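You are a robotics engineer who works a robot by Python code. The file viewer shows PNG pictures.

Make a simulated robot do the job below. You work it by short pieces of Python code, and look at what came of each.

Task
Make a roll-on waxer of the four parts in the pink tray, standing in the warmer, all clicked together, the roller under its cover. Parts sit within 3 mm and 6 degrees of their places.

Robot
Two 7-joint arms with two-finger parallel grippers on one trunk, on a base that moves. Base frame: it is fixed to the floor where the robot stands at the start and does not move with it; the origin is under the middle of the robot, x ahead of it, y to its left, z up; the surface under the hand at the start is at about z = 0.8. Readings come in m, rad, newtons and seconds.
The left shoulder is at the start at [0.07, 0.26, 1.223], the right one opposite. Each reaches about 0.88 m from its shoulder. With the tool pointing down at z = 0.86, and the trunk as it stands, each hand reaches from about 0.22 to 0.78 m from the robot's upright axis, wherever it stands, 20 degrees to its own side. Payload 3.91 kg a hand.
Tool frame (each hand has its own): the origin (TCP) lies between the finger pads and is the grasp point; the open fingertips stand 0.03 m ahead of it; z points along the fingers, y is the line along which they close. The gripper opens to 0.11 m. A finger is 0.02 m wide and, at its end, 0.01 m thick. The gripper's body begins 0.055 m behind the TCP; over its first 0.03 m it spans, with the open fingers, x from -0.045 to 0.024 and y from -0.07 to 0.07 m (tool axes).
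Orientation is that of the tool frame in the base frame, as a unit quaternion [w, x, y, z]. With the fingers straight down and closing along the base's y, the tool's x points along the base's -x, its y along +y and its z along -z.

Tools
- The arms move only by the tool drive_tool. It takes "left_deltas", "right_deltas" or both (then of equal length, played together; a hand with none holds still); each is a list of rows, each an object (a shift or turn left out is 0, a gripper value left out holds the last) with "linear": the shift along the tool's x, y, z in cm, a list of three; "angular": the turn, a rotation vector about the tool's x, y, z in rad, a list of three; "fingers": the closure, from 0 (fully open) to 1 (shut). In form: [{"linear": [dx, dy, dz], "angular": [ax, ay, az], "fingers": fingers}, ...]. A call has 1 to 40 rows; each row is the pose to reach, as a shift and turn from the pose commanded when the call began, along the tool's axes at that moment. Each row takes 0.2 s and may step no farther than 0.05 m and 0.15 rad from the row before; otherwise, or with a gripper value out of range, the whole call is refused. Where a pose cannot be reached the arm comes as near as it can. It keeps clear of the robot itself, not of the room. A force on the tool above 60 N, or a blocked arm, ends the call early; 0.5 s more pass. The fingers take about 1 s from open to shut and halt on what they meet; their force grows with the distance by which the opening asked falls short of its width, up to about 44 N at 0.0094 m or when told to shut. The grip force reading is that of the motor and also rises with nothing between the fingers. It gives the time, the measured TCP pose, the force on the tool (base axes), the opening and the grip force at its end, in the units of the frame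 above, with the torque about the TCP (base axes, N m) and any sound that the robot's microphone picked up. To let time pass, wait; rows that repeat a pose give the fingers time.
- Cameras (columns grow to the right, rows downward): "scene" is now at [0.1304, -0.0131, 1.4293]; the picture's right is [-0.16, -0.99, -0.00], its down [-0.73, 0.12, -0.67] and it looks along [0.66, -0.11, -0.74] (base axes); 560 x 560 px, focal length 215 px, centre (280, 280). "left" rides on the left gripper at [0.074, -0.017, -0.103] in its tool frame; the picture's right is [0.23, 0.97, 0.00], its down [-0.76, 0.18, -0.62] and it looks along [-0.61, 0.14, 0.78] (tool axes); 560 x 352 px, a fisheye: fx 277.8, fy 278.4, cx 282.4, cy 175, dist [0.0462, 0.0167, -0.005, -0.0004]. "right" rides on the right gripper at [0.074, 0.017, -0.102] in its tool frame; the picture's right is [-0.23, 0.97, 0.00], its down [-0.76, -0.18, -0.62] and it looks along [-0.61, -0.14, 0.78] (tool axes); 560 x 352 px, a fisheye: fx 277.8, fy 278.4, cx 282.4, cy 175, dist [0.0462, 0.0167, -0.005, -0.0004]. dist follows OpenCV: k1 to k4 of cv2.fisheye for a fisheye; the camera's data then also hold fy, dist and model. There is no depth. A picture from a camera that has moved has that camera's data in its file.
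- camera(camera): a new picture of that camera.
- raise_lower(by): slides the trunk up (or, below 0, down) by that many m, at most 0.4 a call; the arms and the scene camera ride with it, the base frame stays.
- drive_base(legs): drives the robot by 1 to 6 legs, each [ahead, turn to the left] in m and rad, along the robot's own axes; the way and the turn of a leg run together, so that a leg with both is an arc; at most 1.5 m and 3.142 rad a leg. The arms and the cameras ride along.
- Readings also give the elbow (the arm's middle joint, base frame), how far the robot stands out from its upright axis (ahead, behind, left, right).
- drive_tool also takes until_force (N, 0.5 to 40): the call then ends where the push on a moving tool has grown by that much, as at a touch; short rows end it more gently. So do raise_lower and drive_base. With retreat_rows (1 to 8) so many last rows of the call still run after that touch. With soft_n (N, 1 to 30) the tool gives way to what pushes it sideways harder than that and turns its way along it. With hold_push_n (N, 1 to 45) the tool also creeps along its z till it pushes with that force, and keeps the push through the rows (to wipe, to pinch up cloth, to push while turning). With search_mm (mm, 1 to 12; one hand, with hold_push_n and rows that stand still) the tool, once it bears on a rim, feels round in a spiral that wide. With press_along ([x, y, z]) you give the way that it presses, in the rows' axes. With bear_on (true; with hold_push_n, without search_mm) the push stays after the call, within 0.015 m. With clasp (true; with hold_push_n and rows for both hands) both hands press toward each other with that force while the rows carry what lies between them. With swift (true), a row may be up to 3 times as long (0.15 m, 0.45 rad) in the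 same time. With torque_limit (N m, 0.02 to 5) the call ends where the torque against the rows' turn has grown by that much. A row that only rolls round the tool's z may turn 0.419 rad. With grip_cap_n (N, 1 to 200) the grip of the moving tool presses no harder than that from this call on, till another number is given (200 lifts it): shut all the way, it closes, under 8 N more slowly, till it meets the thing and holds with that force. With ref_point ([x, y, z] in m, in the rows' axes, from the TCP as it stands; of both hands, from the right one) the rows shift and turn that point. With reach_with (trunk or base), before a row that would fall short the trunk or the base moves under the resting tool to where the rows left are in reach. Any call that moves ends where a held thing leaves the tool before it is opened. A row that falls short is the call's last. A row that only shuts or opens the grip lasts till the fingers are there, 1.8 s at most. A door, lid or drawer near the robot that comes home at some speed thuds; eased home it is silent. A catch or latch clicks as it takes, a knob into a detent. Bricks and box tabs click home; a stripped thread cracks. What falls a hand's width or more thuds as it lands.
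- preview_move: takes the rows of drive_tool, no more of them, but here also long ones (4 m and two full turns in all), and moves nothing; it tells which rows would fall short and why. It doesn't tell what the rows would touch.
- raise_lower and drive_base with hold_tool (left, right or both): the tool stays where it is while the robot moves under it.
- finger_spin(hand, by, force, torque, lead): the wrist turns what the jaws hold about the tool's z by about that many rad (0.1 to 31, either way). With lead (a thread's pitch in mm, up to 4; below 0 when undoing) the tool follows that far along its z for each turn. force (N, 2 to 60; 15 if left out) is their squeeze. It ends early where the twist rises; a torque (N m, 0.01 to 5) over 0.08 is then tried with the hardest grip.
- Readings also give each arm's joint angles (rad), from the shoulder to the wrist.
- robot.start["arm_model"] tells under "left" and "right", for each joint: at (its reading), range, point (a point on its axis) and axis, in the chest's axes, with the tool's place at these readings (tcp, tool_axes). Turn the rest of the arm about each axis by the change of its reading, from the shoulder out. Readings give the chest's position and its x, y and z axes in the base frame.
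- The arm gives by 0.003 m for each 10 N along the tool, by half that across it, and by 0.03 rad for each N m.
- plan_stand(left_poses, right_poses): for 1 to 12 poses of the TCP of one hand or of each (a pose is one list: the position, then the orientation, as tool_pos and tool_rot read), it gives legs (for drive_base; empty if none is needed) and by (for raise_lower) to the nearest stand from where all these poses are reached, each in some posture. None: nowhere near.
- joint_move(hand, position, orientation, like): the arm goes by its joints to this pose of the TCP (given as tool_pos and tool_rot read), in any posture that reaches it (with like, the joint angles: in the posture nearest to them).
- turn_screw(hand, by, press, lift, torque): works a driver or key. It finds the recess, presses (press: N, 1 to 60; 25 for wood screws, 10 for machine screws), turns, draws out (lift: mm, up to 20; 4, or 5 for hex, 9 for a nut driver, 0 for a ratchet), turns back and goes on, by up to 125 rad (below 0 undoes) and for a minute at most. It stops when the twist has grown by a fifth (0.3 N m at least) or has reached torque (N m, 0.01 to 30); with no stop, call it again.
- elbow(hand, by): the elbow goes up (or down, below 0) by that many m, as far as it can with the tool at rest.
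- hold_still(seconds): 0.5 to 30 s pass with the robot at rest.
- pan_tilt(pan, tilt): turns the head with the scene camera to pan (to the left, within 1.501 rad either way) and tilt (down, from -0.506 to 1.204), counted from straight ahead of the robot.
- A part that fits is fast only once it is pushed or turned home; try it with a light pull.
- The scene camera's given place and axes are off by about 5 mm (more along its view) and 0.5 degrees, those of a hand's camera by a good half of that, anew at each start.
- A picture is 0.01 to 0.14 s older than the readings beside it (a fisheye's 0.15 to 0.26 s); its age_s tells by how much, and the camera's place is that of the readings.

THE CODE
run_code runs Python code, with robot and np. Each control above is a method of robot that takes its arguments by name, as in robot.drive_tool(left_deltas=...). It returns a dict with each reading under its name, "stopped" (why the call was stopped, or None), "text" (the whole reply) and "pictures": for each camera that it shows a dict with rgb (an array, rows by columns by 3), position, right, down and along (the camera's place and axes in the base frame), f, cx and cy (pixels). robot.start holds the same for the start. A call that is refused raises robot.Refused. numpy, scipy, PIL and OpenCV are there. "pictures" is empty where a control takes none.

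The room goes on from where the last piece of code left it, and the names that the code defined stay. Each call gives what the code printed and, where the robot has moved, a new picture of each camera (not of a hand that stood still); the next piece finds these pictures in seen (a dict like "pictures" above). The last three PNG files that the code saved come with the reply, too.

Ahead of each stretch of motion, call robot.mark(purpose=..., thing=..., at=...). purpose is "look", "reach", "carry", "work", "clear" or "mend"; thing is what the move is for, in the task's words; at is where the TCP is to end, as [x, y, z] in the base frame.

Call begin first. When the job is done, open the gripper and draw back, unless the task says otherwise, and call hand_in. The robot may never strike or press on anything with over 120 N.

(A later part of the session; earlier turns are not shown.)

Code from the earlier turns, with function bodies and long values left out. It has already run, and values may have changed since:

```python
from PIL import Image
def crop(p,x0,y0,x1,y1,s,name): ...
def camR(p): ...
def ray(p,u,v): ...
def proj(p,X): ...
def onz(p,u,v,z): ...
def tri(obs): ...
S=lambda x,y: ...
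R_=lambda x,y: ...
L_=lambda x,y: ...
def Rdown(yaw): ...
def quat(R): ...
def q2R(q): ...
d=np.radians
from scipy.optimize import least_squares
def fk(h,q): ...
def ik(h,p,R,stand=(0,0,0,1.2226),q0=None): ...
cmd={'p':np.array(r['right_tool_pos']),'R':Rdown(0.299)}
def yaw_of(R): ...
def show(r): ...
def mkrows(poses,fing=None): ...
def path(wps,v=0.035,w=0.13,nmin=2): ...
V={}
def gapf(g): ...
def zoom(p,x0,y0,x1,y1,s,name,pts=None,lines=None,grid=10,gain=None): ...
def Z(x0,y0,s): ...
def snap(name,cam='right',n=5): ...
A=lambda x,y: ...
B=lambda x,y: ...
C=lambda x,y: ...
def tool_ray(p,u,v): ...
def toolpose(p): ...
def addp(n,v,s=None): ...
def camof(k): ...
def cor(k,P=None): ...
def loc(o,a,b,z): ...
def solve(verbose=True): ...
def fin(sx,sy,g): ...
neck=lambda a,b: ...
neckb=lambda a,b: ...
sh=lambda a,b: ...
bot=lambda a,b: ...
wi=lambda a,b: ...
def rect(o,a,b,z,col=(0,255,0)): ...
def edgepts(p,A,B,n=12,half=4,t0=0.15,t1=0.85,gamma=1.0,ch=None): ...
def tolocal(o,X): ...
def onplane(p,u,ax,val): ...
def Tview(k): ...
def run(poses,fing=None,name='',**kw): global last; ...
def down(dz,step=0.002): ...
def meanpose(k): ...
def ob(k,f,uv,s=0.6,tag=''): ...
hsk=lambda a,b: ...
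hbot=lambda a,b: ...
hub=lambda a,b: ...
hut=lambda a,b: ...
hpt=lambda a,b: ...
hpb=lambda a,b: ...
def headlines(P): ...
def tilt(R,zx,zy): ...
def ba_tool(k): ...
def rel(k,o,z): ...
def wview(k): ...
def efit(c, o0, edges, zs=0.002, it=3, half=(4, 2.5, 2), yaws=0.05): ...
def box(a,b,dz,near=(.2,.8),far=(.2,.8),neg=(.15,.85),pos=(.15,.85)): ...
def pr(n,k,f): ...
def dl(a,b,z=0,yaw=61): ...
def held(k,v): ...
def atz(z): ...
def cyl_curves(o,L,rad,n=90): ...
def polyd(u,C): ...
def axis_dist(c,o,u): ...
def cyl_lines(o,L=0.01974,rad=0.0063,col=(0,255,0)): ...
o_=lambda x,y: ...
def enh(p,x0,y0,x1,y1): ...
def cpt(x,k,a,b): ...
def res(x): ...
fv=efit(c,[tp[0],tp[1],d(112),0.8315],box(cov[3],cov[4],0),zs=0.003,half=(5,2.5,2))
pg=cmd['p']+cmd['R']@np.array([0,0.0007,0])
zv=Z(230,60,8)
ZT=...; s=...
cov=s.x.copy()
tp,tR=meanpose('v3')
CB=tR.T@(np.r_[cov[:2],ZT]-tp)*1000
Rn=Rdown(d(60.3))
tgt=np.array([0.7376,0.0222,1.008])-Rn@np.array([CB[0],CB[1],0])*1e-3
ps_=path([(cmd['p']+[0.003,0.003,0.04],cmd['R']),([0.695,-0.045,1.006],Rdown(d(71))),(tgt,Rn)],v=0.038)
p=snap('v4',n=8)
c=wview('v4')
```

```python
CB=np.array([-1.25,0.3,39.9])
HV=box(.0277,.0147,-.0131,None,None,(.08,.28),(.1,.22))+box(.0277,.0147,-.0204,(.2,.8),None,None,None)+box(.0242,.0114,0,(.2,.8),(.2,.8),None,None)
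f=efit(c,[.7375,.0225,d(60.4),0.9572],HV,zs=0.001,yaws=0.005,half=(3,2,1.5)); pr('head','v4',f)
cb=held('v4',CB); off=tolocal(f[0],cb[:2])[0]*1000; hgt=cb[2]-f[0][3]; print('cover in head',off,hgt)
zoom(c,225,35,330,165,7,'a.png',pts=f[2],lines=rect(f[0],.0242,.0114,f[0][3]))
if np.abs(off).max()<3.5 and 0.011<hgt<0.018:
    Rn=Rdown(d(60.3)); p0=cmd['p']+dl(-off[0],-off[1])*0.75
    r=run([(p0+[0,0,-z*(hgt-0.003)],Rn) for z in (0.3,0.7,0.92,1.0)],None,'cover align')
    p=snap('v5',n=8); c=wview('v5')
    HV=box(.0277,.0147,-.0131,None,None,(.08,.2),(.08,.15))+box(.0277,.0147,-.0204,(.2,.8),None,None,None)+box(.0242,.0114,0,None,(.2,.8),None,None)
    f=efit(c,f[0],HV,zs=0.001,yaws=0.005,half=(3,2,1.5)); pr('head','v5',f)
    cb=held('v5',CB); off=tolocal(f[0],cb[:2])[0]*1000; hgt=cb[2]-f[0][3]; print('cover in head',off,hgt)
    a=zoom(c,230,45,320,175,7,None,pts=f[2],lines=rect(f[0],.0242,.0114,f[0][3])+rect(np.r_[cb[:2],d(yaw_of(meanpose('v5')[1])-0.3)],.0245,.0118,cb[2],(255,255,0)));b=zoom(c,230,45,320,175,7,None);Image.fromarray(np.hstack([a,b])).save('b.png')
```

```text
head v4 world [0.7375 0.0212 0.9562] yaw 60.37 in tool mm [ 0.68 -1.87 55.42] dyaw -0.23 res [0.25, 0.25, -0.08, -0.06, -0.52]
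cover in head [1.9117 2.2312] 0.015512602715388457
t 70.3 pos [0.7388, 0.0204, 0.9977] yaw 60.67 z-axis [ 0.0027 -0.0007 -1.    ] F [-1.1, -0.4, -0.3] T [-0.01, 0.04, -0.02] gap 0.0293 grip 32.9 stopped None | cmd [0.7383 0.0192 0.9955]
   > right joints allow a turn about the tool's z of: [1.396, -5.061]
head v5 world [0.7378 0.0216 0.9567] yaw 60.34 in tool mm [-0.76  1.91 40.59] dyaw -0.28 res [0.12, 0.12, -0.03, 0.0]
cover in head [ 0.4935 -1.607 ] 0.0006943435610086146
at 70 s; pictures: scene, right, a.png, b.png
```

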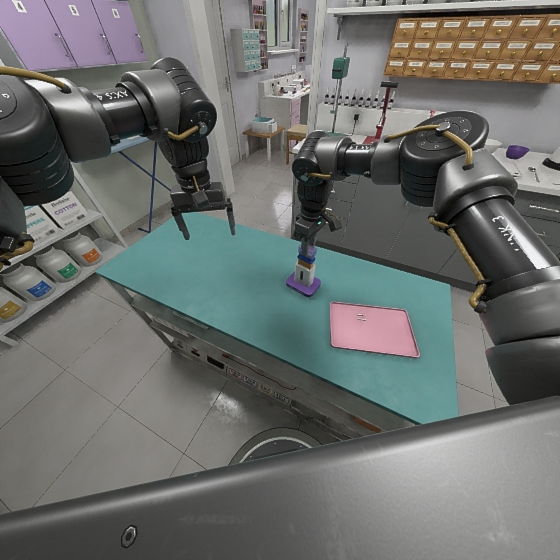

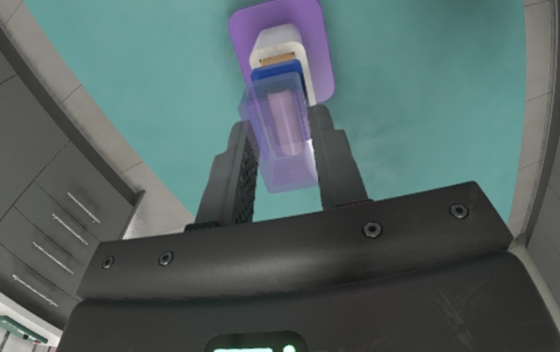

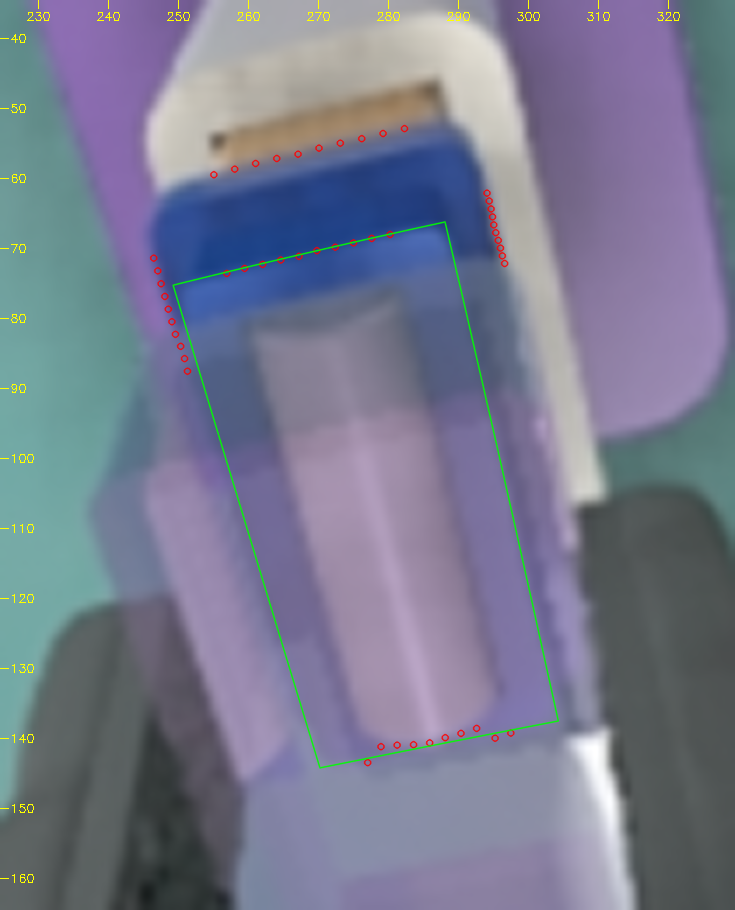

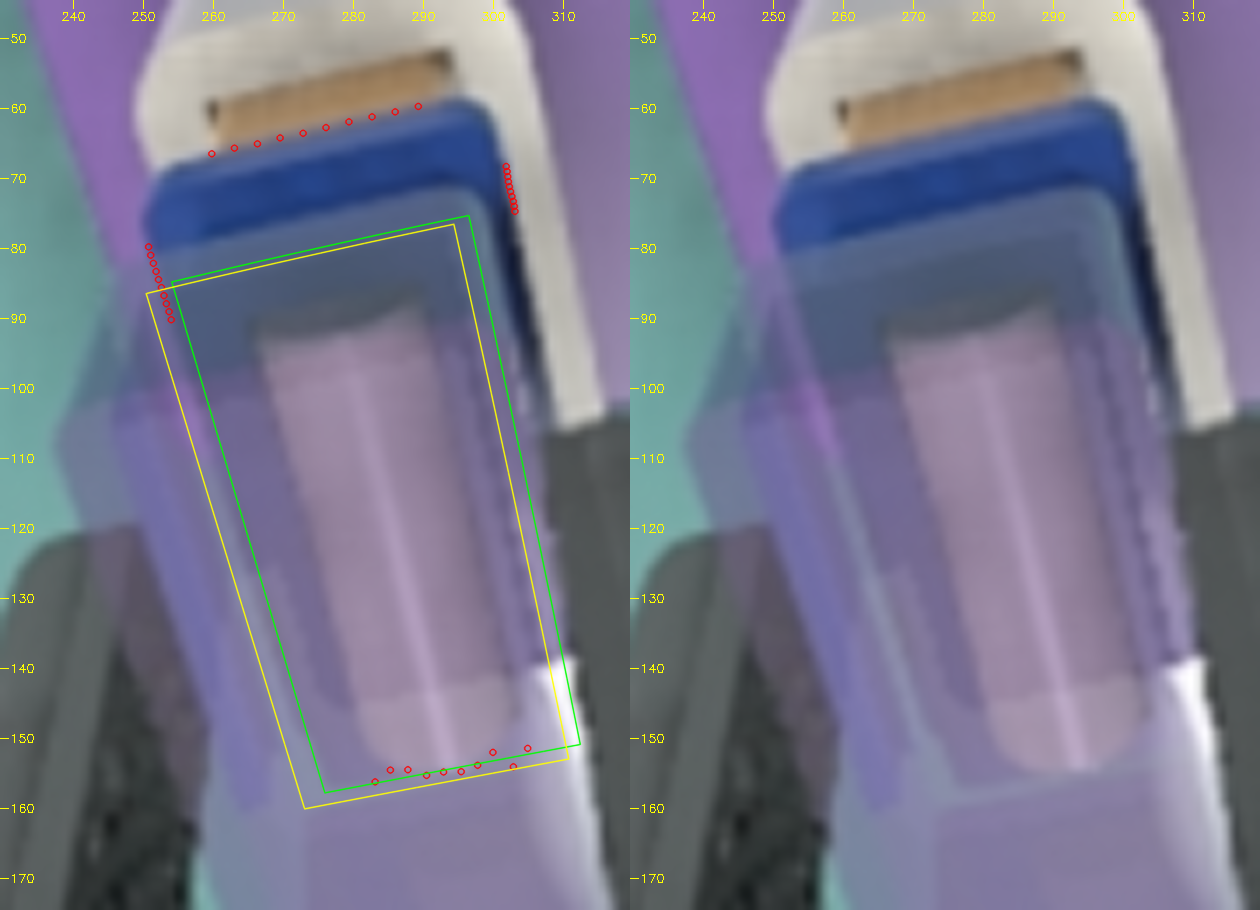

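```python
p0=cmd['p']+dl(-0.45,1.5)
r=run([(p0+[0,0,-z],Rn) for z in (0,0.0003,0.0012,0.003,0.005,0.008,0.011,0.0135)],None,'cover on',until_force=5)
p=snap('v6',n=8); c=wview('v6'); snap('L22','left')
def covercheck(k):
    global f
    c=wview(k)
    f=efit(c,np.r_[f[0][:3],0.9570],HV,zs=0.001,yaws=0.005,half=(3,2,1.5)); pr('head',k,f)
    cb=held(k,CB); off=tolocal(f[0],cb[:2])[0]*1000; hgt=cb[2]-f[0][3]; print('cover in head',off,hgt)
    a=zoom(c,230,45,320,195,6,None,pts=f[2],lines=rect(f[0],.0242,.0114,f[0][3])+rect(np.r_[cb[:2],d(yaw_of(meanpose(k)[1])-0.3)],.0245,.0118,cb[2],(255,255,0)));b=zoom(c,230,45,320,195,6,None);Image.fromarray(np.hstack([a,b])).save('b.png')
covercheck('v6'); zoom(cor('L22'),0,0,130,95,8,'c.png',gain=0.8);
```

```text
t 71.9 pos [0.7348, 0.0193, 0.9971] yaw 60.67 z-axis [ 0.0027 -0.0007 -1.    ] F [0.3, 0.7, -0.1] T [-0.01, -0.04, -0.06] gap 0.0293 grip 33.3 stopped stopped in row 5 (right hand): the force on the tool changed by as much as was asked; the commanded pose now lies on the row's line, as far along as the tool got | cmd [0.7368 0.0195 0.9971]
   > right joints allow a turn about the tool's z of: [1.222, -5.061]
   > stopped in row 5 (right hand): the force on the tool changed by as much as was asked; the commanded pose now lies on the row's line, as far along as the tool got
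head v6 world [0.7361 0.022  0.9575] yaw 60.30 in tool mm [-1.63  0.93 39.55] dyaw -0.26 res [0.28, 0.16, -0.06, 0.03]
cover in head [-0.3805 -0.6347] -0.00034577200289276355
at 72 s; pictures: scene, b.png, c.png
```

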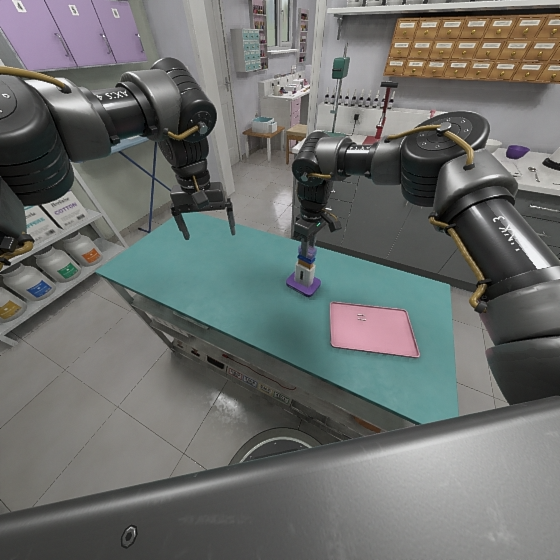

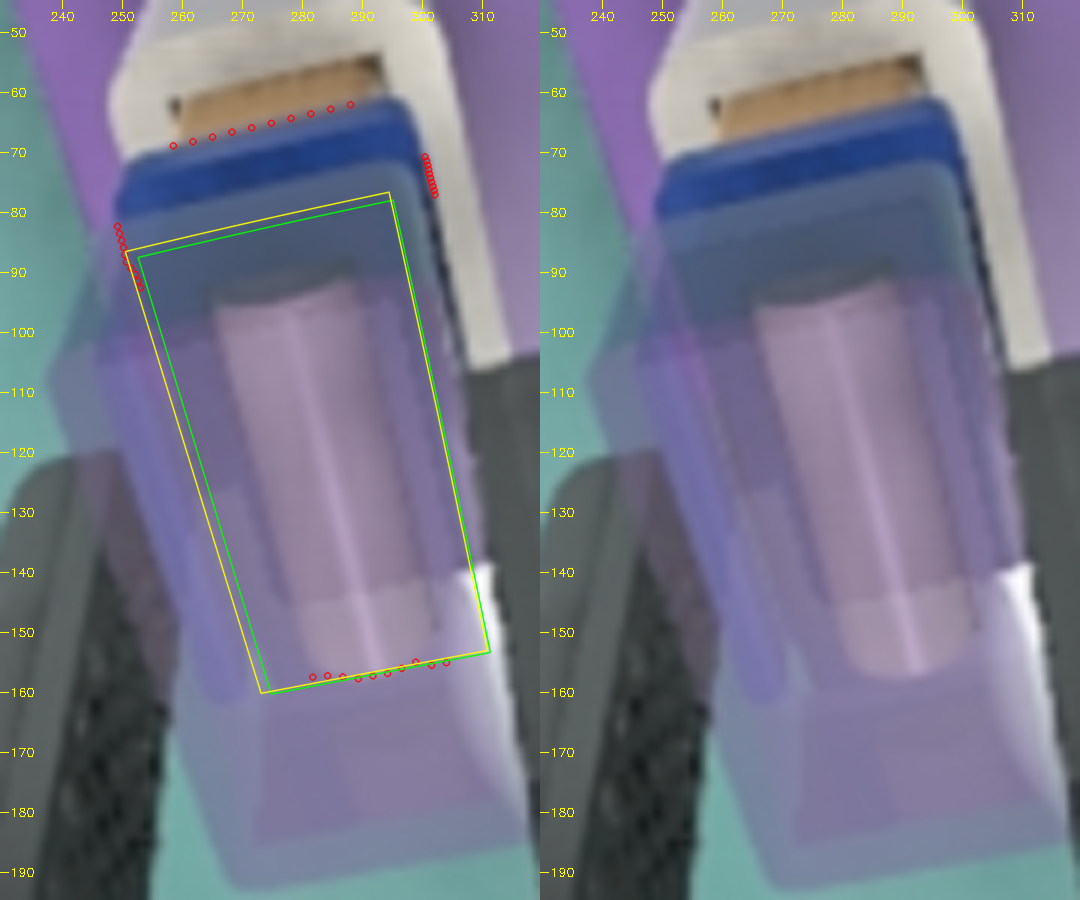

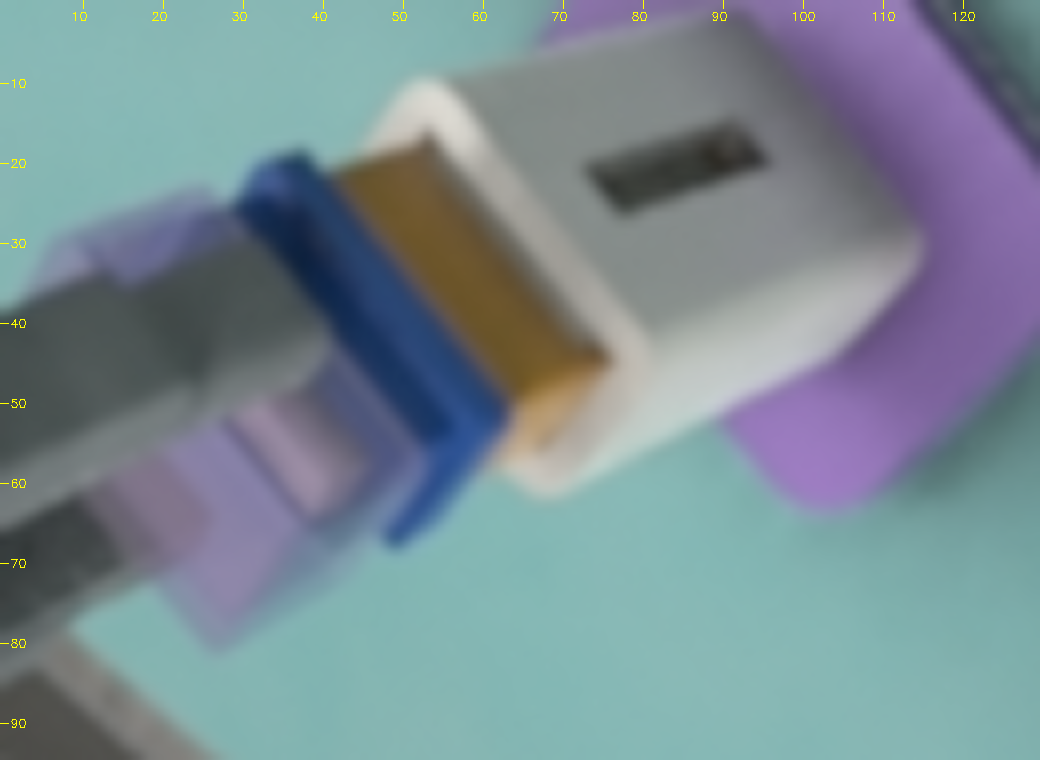

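```python
p0=cmd['p']+dl(0.35,0.6)
r=run([(p0+[0,0,0.0003],Rn)],None,'cover nudge')
p=snap('v7',n=8); covercheck('v7')
```

```text
t 72.4 pos [0.7359, 0.021, 0.9963] yaw 60.67 z-axis [ 0.0037 -0.0024 -1.    ] F [-0.1, -0.4, -0.4] T [-0.03, 0.0, -0.01] gap 0.0293 grip 32.8 stopped None | cmd [0.7364 0.0201 0.9974]
   > right joints allow a turn about the tool's z of: [1.222, -5.061]
head v7 world [0.7361 0.0232 0.9572] yaw 60.31 in tool mm [-1.6   0.91 39.63] dyaw -0.27 res [0.24, 0.15, -0.07, -0.04]
cover in head [-0.3468 -0.6085] -0.00027096482713317993
at 72 s; pictures: scene, b.png
```

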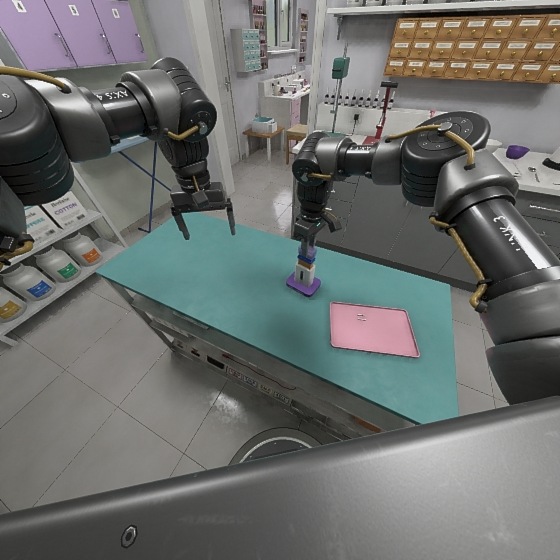

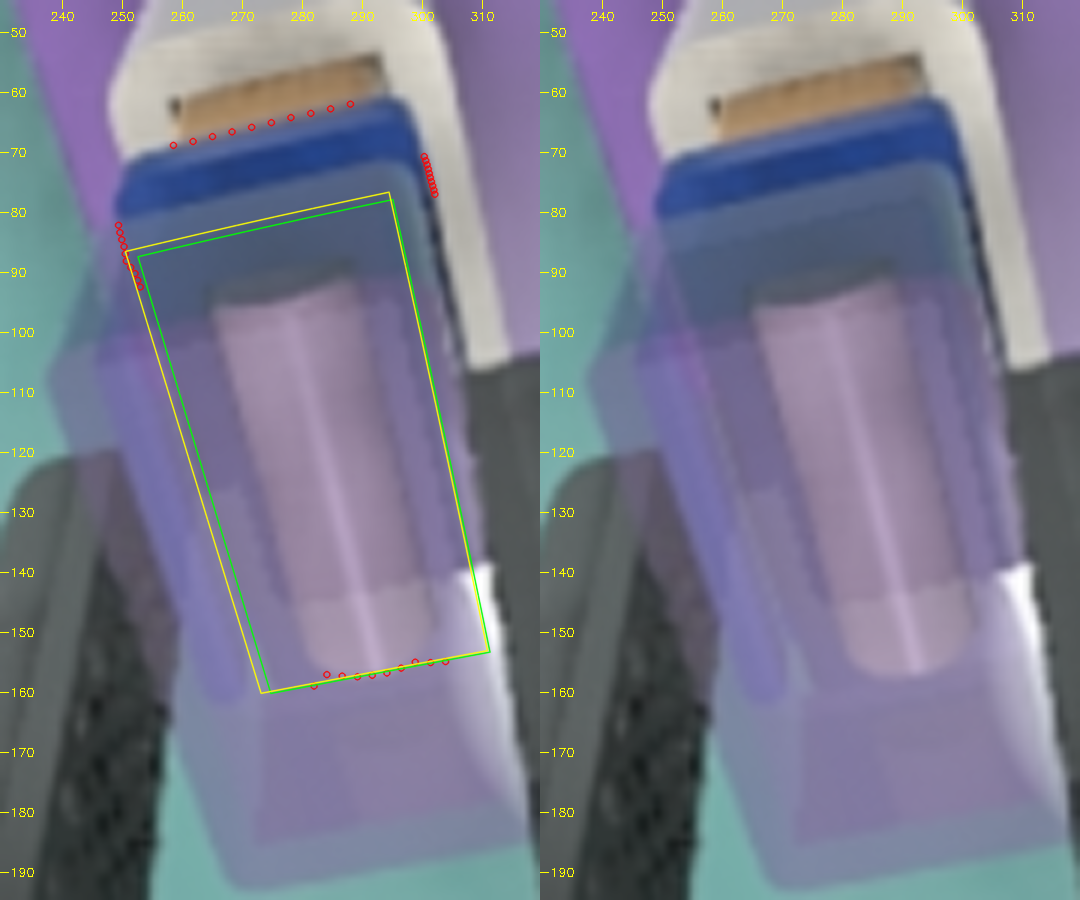

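```python
p0=cmd['p'].copy()
seq=[(0.1,0.3,0.6),(0.2,0.6,1.3),(0.25,0.8,2.0),(0.25,0.8,3.0),(0.2,0.6,4.5),(0.1,0.2,6.5),(0,-0.2,9),(0,-0.4,12)]
r=run([(p0+dl(a,b,-z),Rn) for a,b,z in seq],None,'cover on 2',until_force=6)
p=snap('v8',n=8); covercheck('v8')
```

```text
t 74.3 pos [0.7361, 0.0213, 0.9839] yaw 60.51 z-axis [ 0.  0. -1.] F [-1.1, 0.9, 1.7] T [0.01, 0.03, -0.04] gap 0.0293 grip 33.0 stopped None | cmd [0.7368 0.0199 0.9854]
   > right joints allow a turn about the tool's z of: [1.396, -5.061]
head v8 world [0.737  0.0229 0.9557] yaw 60.28 in tool mm [-1.72  0.52 29.04] dyaw -0.17 res [0.19, 0.18, -0.11, -0.17]
cover in head [-0.4656 -0.2104] -0.010855863170138758
at 74 s; pictures: scene, right, b.png
```

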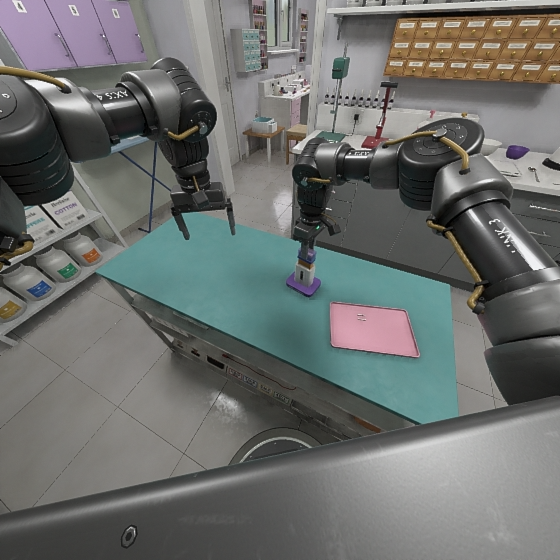

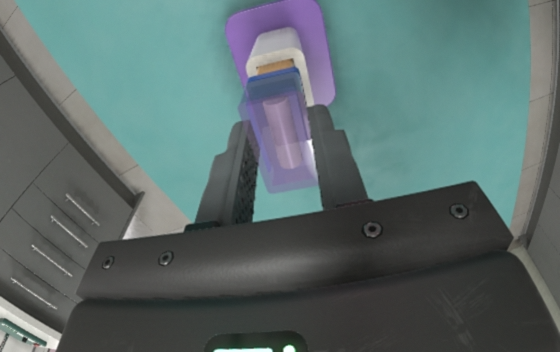

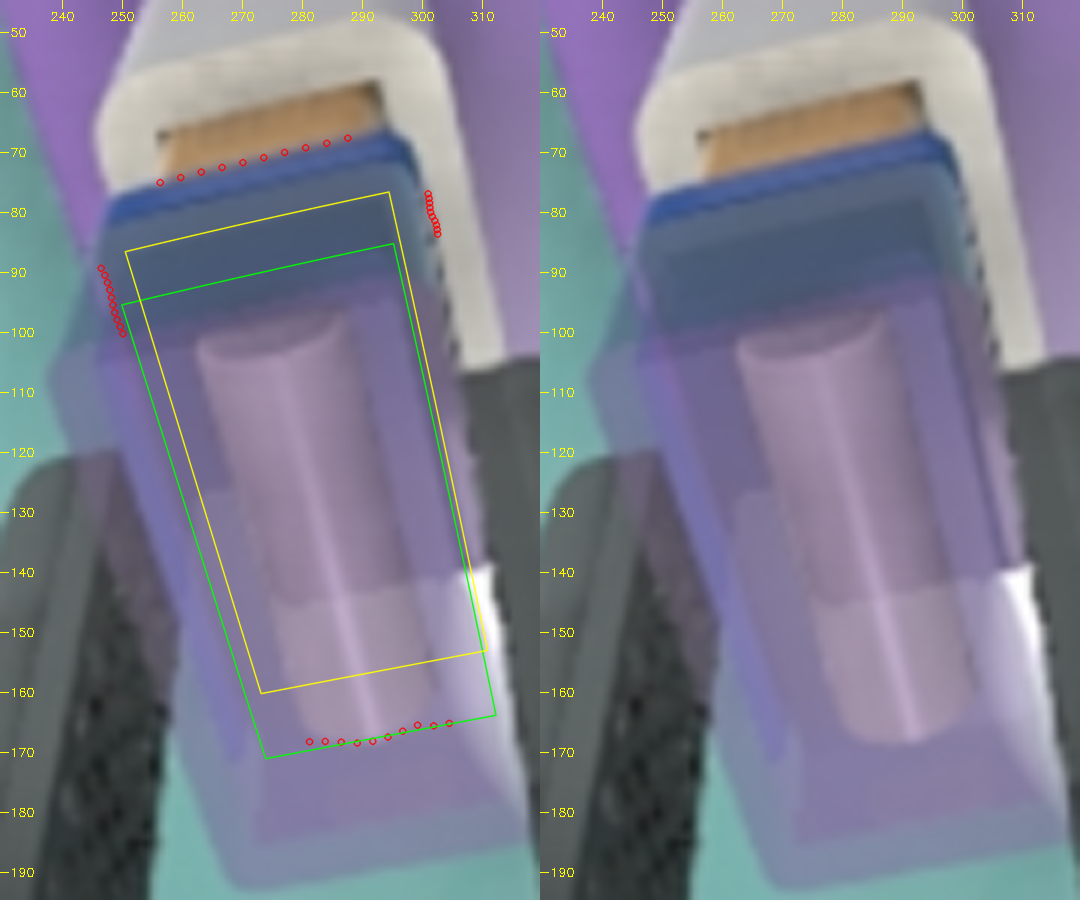

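```python
robot.mark(purpose="work",thing="cover",at=[0.7365,0.0212,0.983])
r=run(down(0.014,0.002),None,'press cover',until_force=32)
p=snap('v9',n=8); covercheck('v9'); snap('L23','left'); zoom(cor('L23'),0,0,130,95,8,'c.png',gain=0.8);
```

```text
t 76.0 pos [0.7366, 0.0209, 0.9838] yaw 60.41 z-axis [ 0.0042  0.0047 -1.    ] F [-0.8, 1.4, 27.8] T [-0.05, 0.12, 0.04] gap 0.0293 grip 32.9 stopped None | cmd [0.7368 0.0199 0.9714]
   > right joints allow a turn about the tool's z of: [1.396, -5.061]
   > heard: snap
head v9 world [0.7383 0.0228 0.9566] yaw 60.27 in tool mm [-1.58 -0.23 27.25] dyaw -0.19 res [0.15, 0.1, -0.03, -0.08]
cover in head [-0.2478  0.5034] -0.012650809937252316
at 76 s; pictures: scene, b.png, c.png
```

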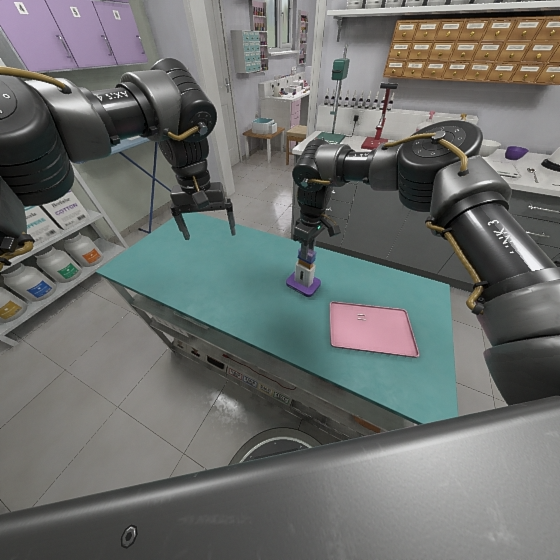

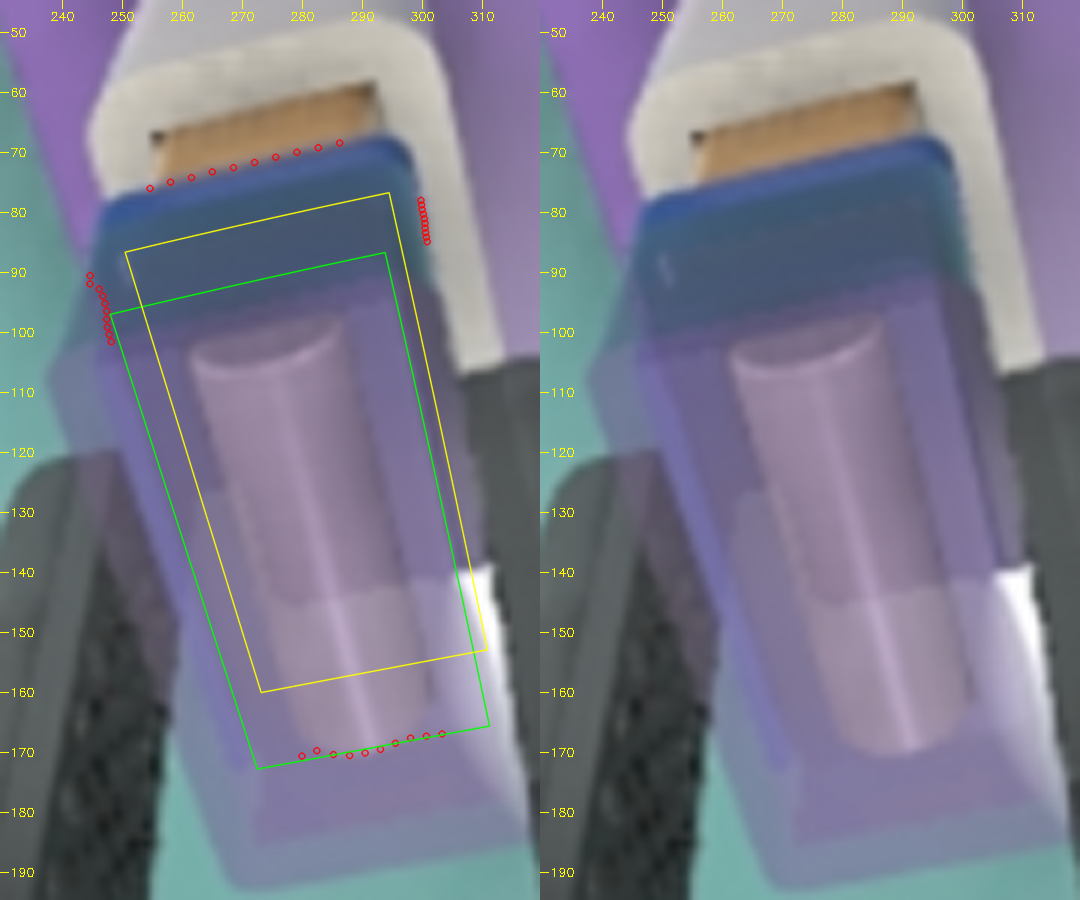

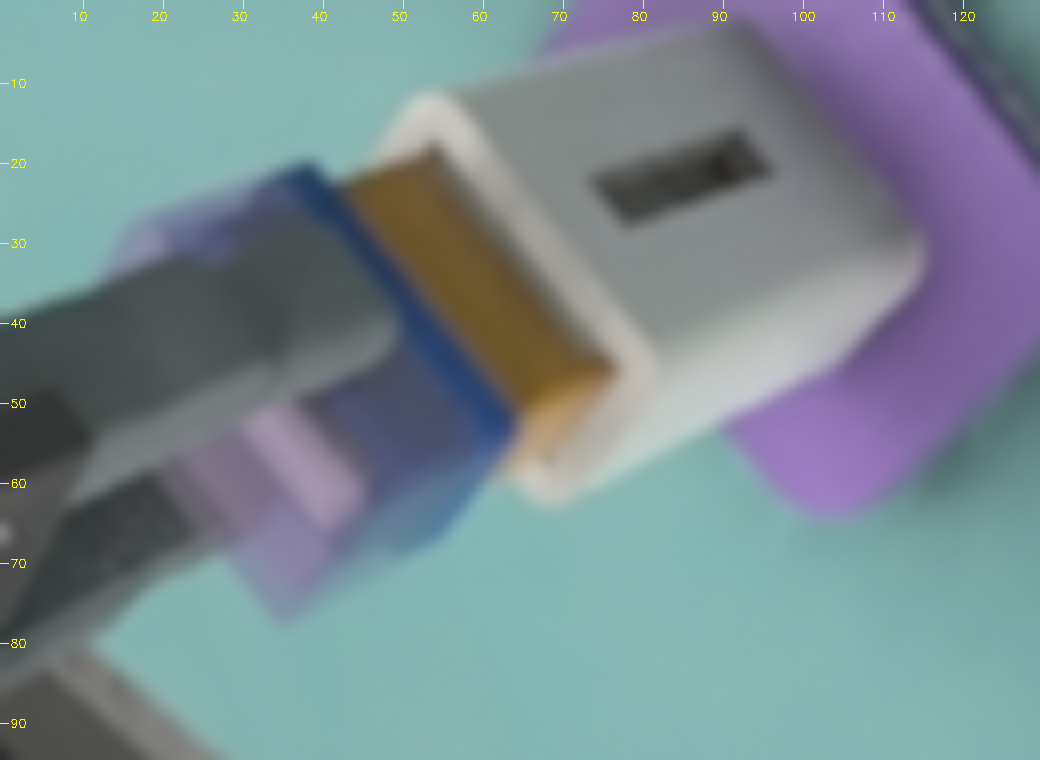

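```python
pxy=cmd['p'].copy()
r=run([atz(0.978),atz(0.985),atz(0.990),atz(0.990),atz(0.990)],None,'pull cover')
p=snap('v10',n=8); snap('L24','left')
a=zoom(cor('L23'),5,0,115,85,7,None,gain=0.6);b=zoom(cor('L24'),5,0,115,85,7,None,gain=0.6);Image.fromarray(np.hstack([a,b])).save('c.png')
a=zoom(V['v9'],230,35,320,195,6,None);b=zoom(V['v10'],230,35,320,195,6,None);Image.fromarray(np.hstack([a,b])).save('b.png')
```

```text
t 77.1 pos [0.7372, 0.0218, 0.9887] yaw 60.51 z-axis [ 0.001  -0.0017 -1.    ] F [-0.2, -0.1, -1.9] T [0.01, 0.05, 0.04] gap 0.0293 grip 33.2 stopped None | cmd [0.7368 0.0199 0.99  ]
   > right joints allow a turn about the tool's z of: [1.222, -5.061]
at 77 s; pictures: scene, right, left, c.png, b.png
```

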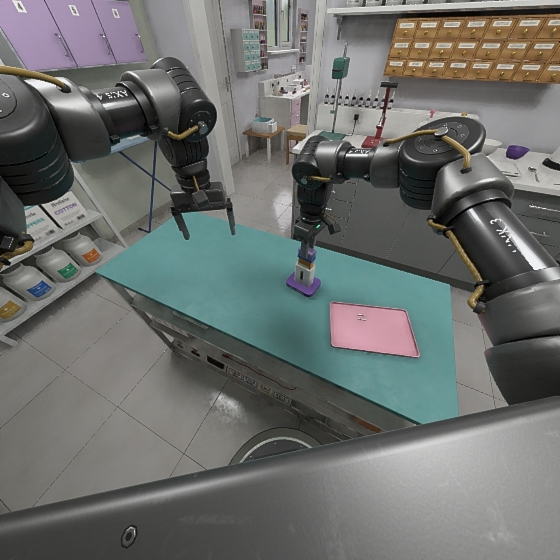

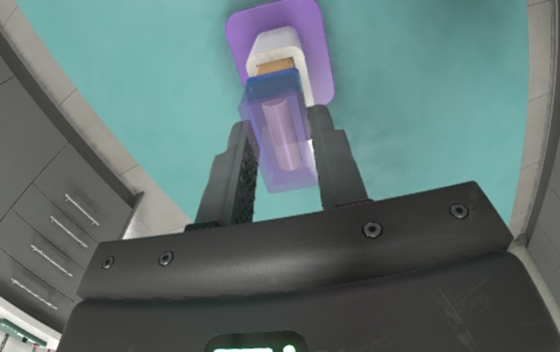

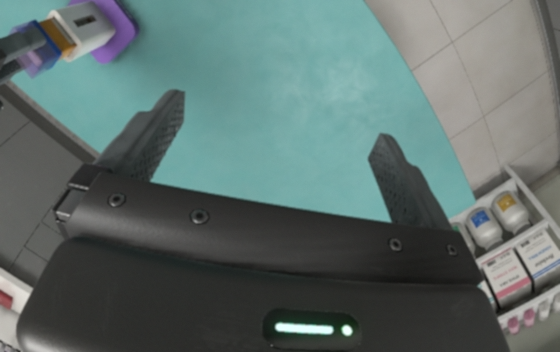

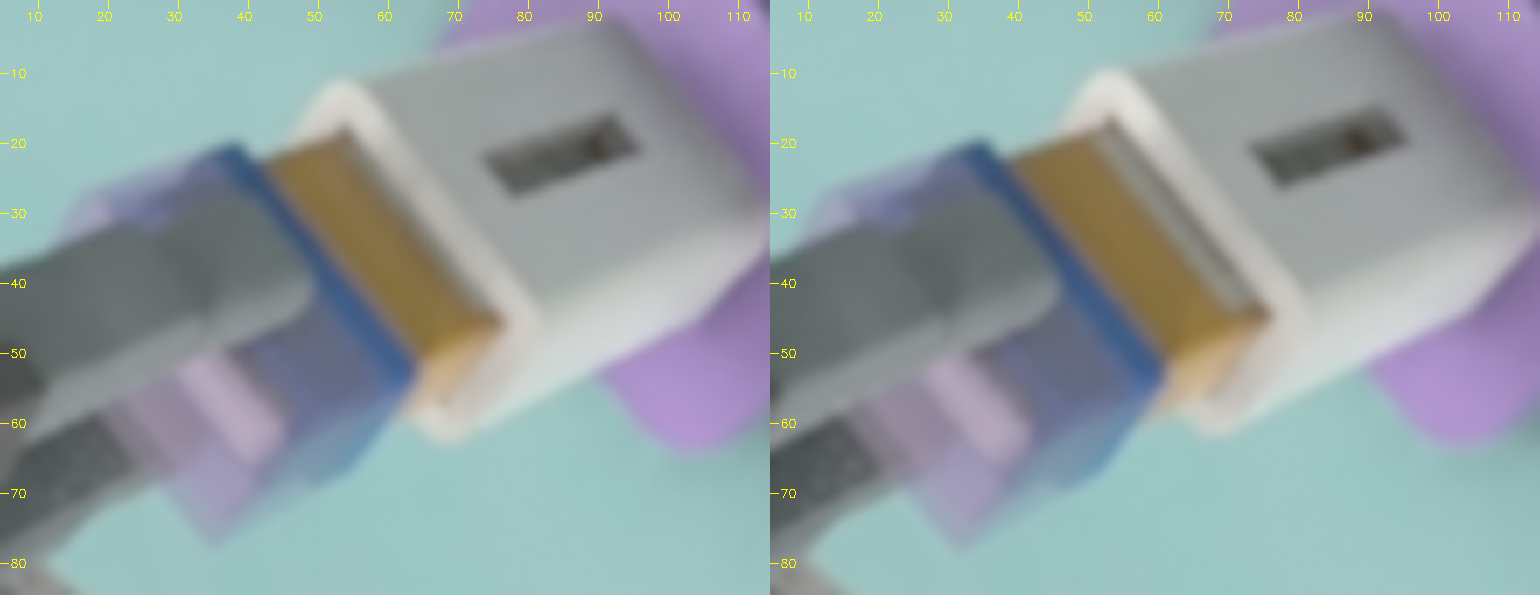

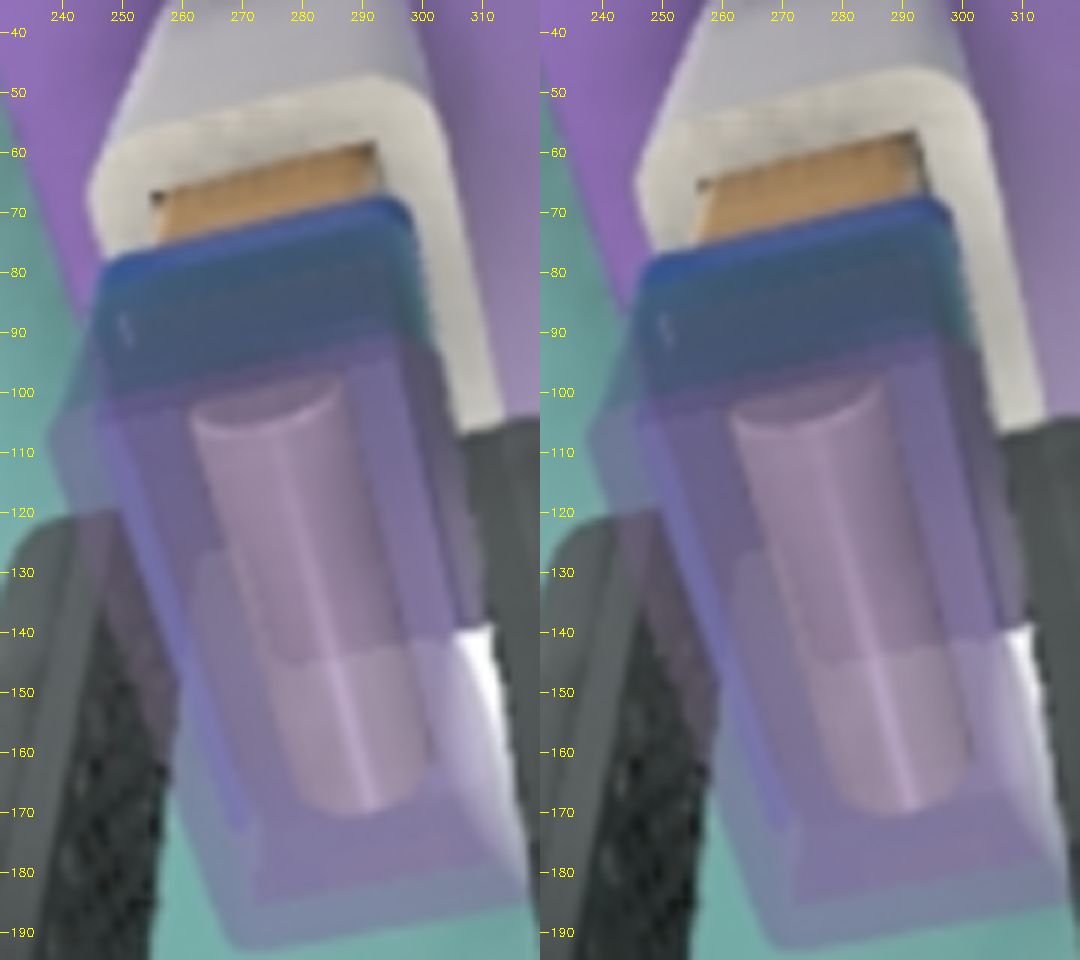

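```python
r=run([atz(0.9865),atz(0.9835),atz(0.9835)],None,'set down 2')
robot.mark(purpose="clear",thing="roll-on waxer",at=[0.665,-0.075,1.07])
r=run([atz(0.9838)],gapf(0.055),'release cover')
ps_=path([(cmd['p']+[0,0,0.04],cmd['R']),([0.665,-0.075,1.07],cmd['R'])],v=0.03)
r=run(ps_,0.0,'draw back')
p=snap('e1',n=8); snap('L25','left'); snap('S9','scene')
a=zoom(cor('L20'),0,0,140,90,6,None,gain=0.7);b=zoom(cor('L25'),0,0,140,90,6,None,gain=0.7);Image.fromarray(np.hstack([a,b])).save('c.png')
zoom(p,200,70,340,230,6,'b.png')
a=zoom(V['S1'],275,230,430,365,5,None);b=zoom(V['S9'],275,230,430,365,5,None);Image.fromarray(np.hstack([a,b])).save('a.png')
```

```text
t 77.8 pos [0.7371, 0.021, 0.9848] yaw 60.51 z-axis [ 0.  0. -1.] F [-0.7, 0.5, 3.4] T [0.03, 0.07, 0.01] gap 0.0293 grip 33.3 stopped None | cmd [0.7368 0.0199 0.9835]
   > right joints allow a turn about the tool's z of: [1.396, -5.061]
t 78.6 pos [0.7346, 0.0194, 0.9835] yaw 59.90 z-axis [ 0.  0. -1.] F [-0.7, 0.3, -0.1] T [0.01, -0.01, -0.03] gap 0.055 grip 0.0 stopped None | cmd [0.7368 0.0199 0.9838]
   > right joints allow a turn about the tool's z of: [1.396, -5.061]
t 80.5 pos [0.668, -0.0759, 1.0689] yaw 60.10 z-axis [ 0.  0. -1.] F [0.1, -0.2, -0.6] T [-0.02, -0.02, 0.01] gap 0.1094 grip 0.0 stopped None | cmd [ 0.665 -0.075  1.07 ]
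   > right joints allow a turn about the tool's z of: [1.047, -5.061]
at 81 s; pictures: scene, right, c.png, b.png, a.png
```

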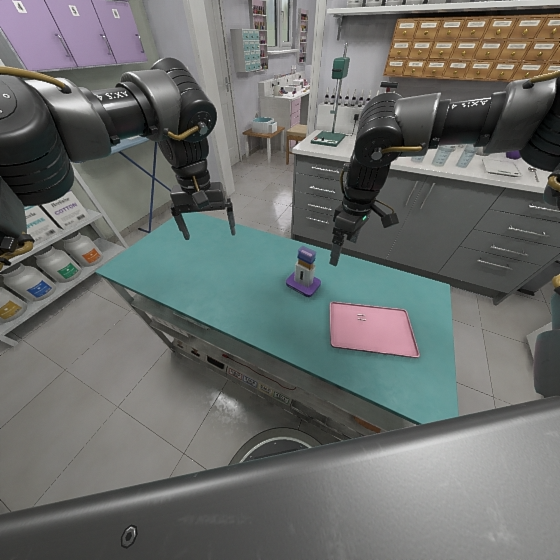

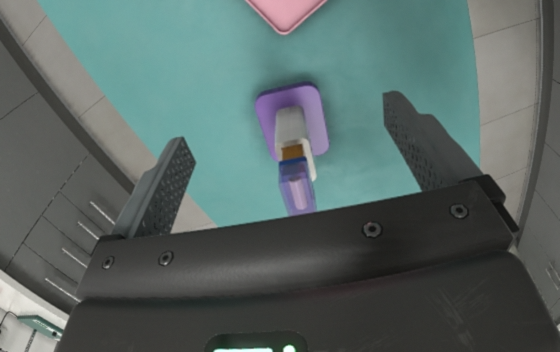

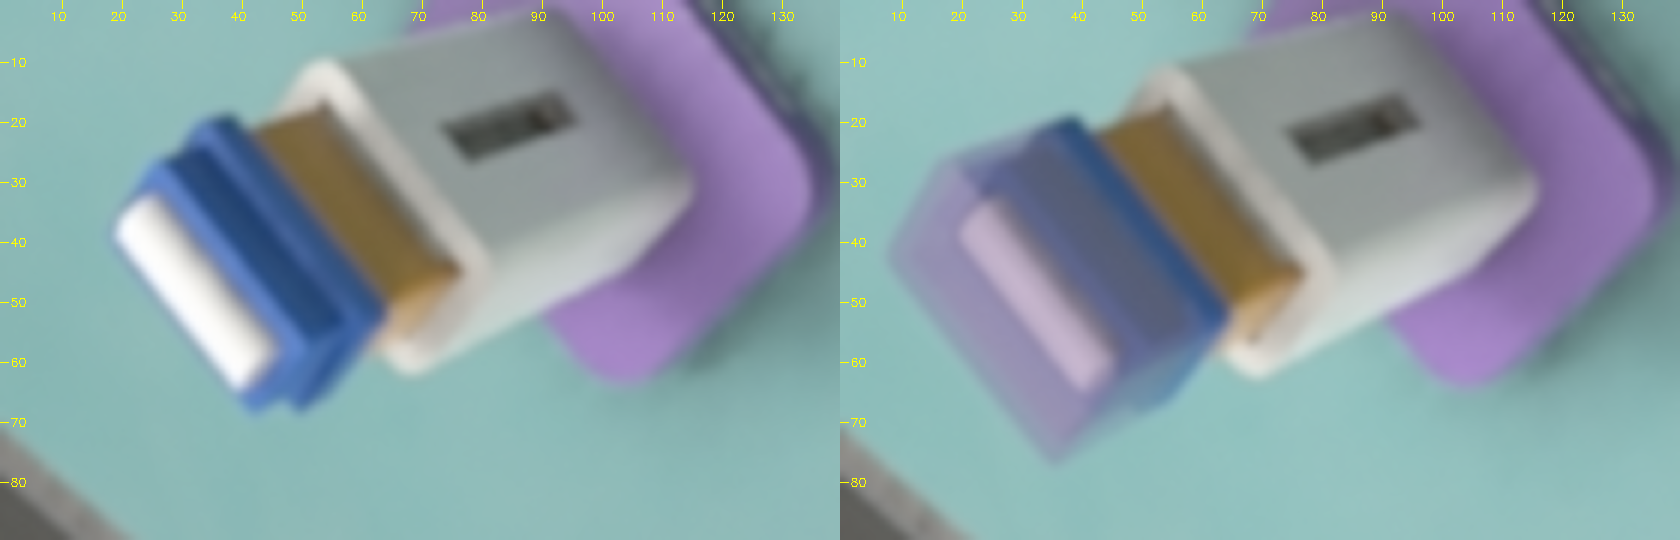

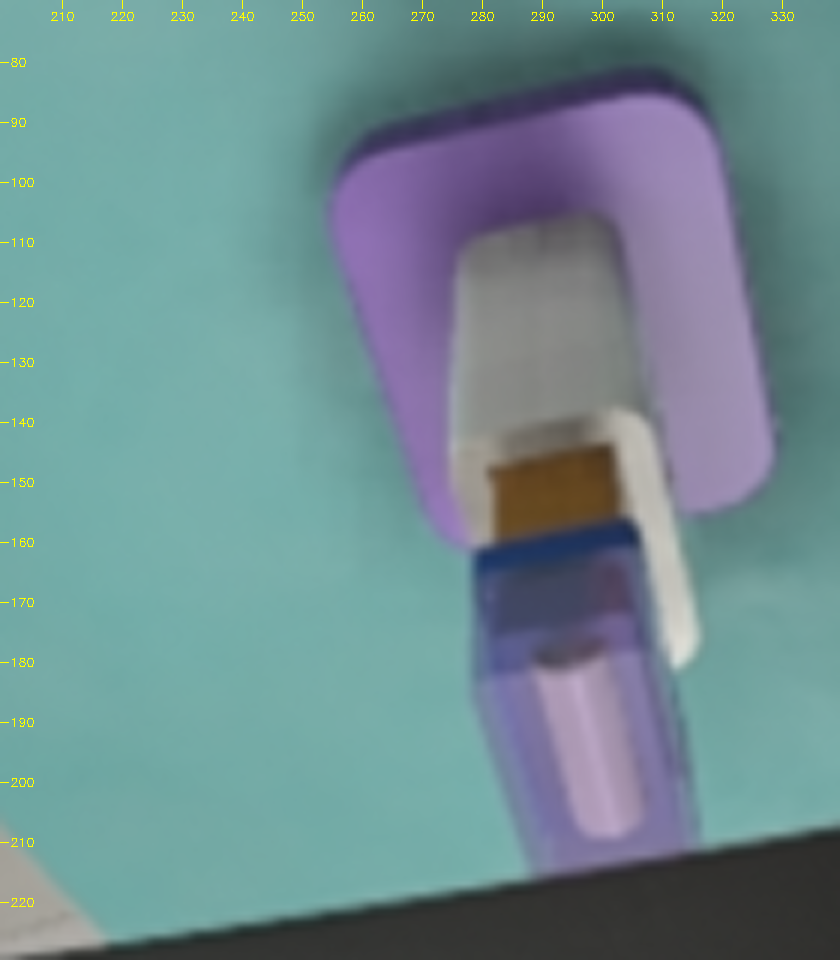

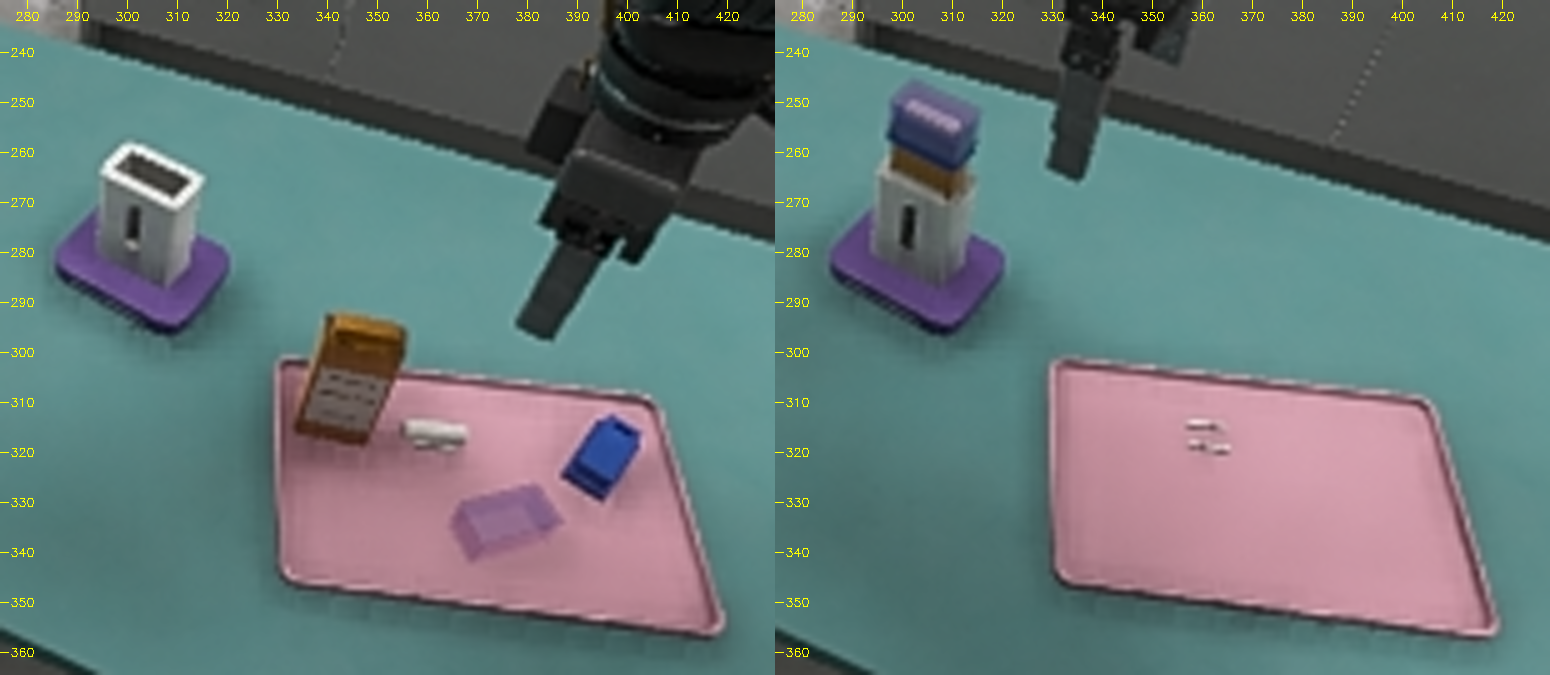

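Request:
hand_in()

```text
Handed in.
```

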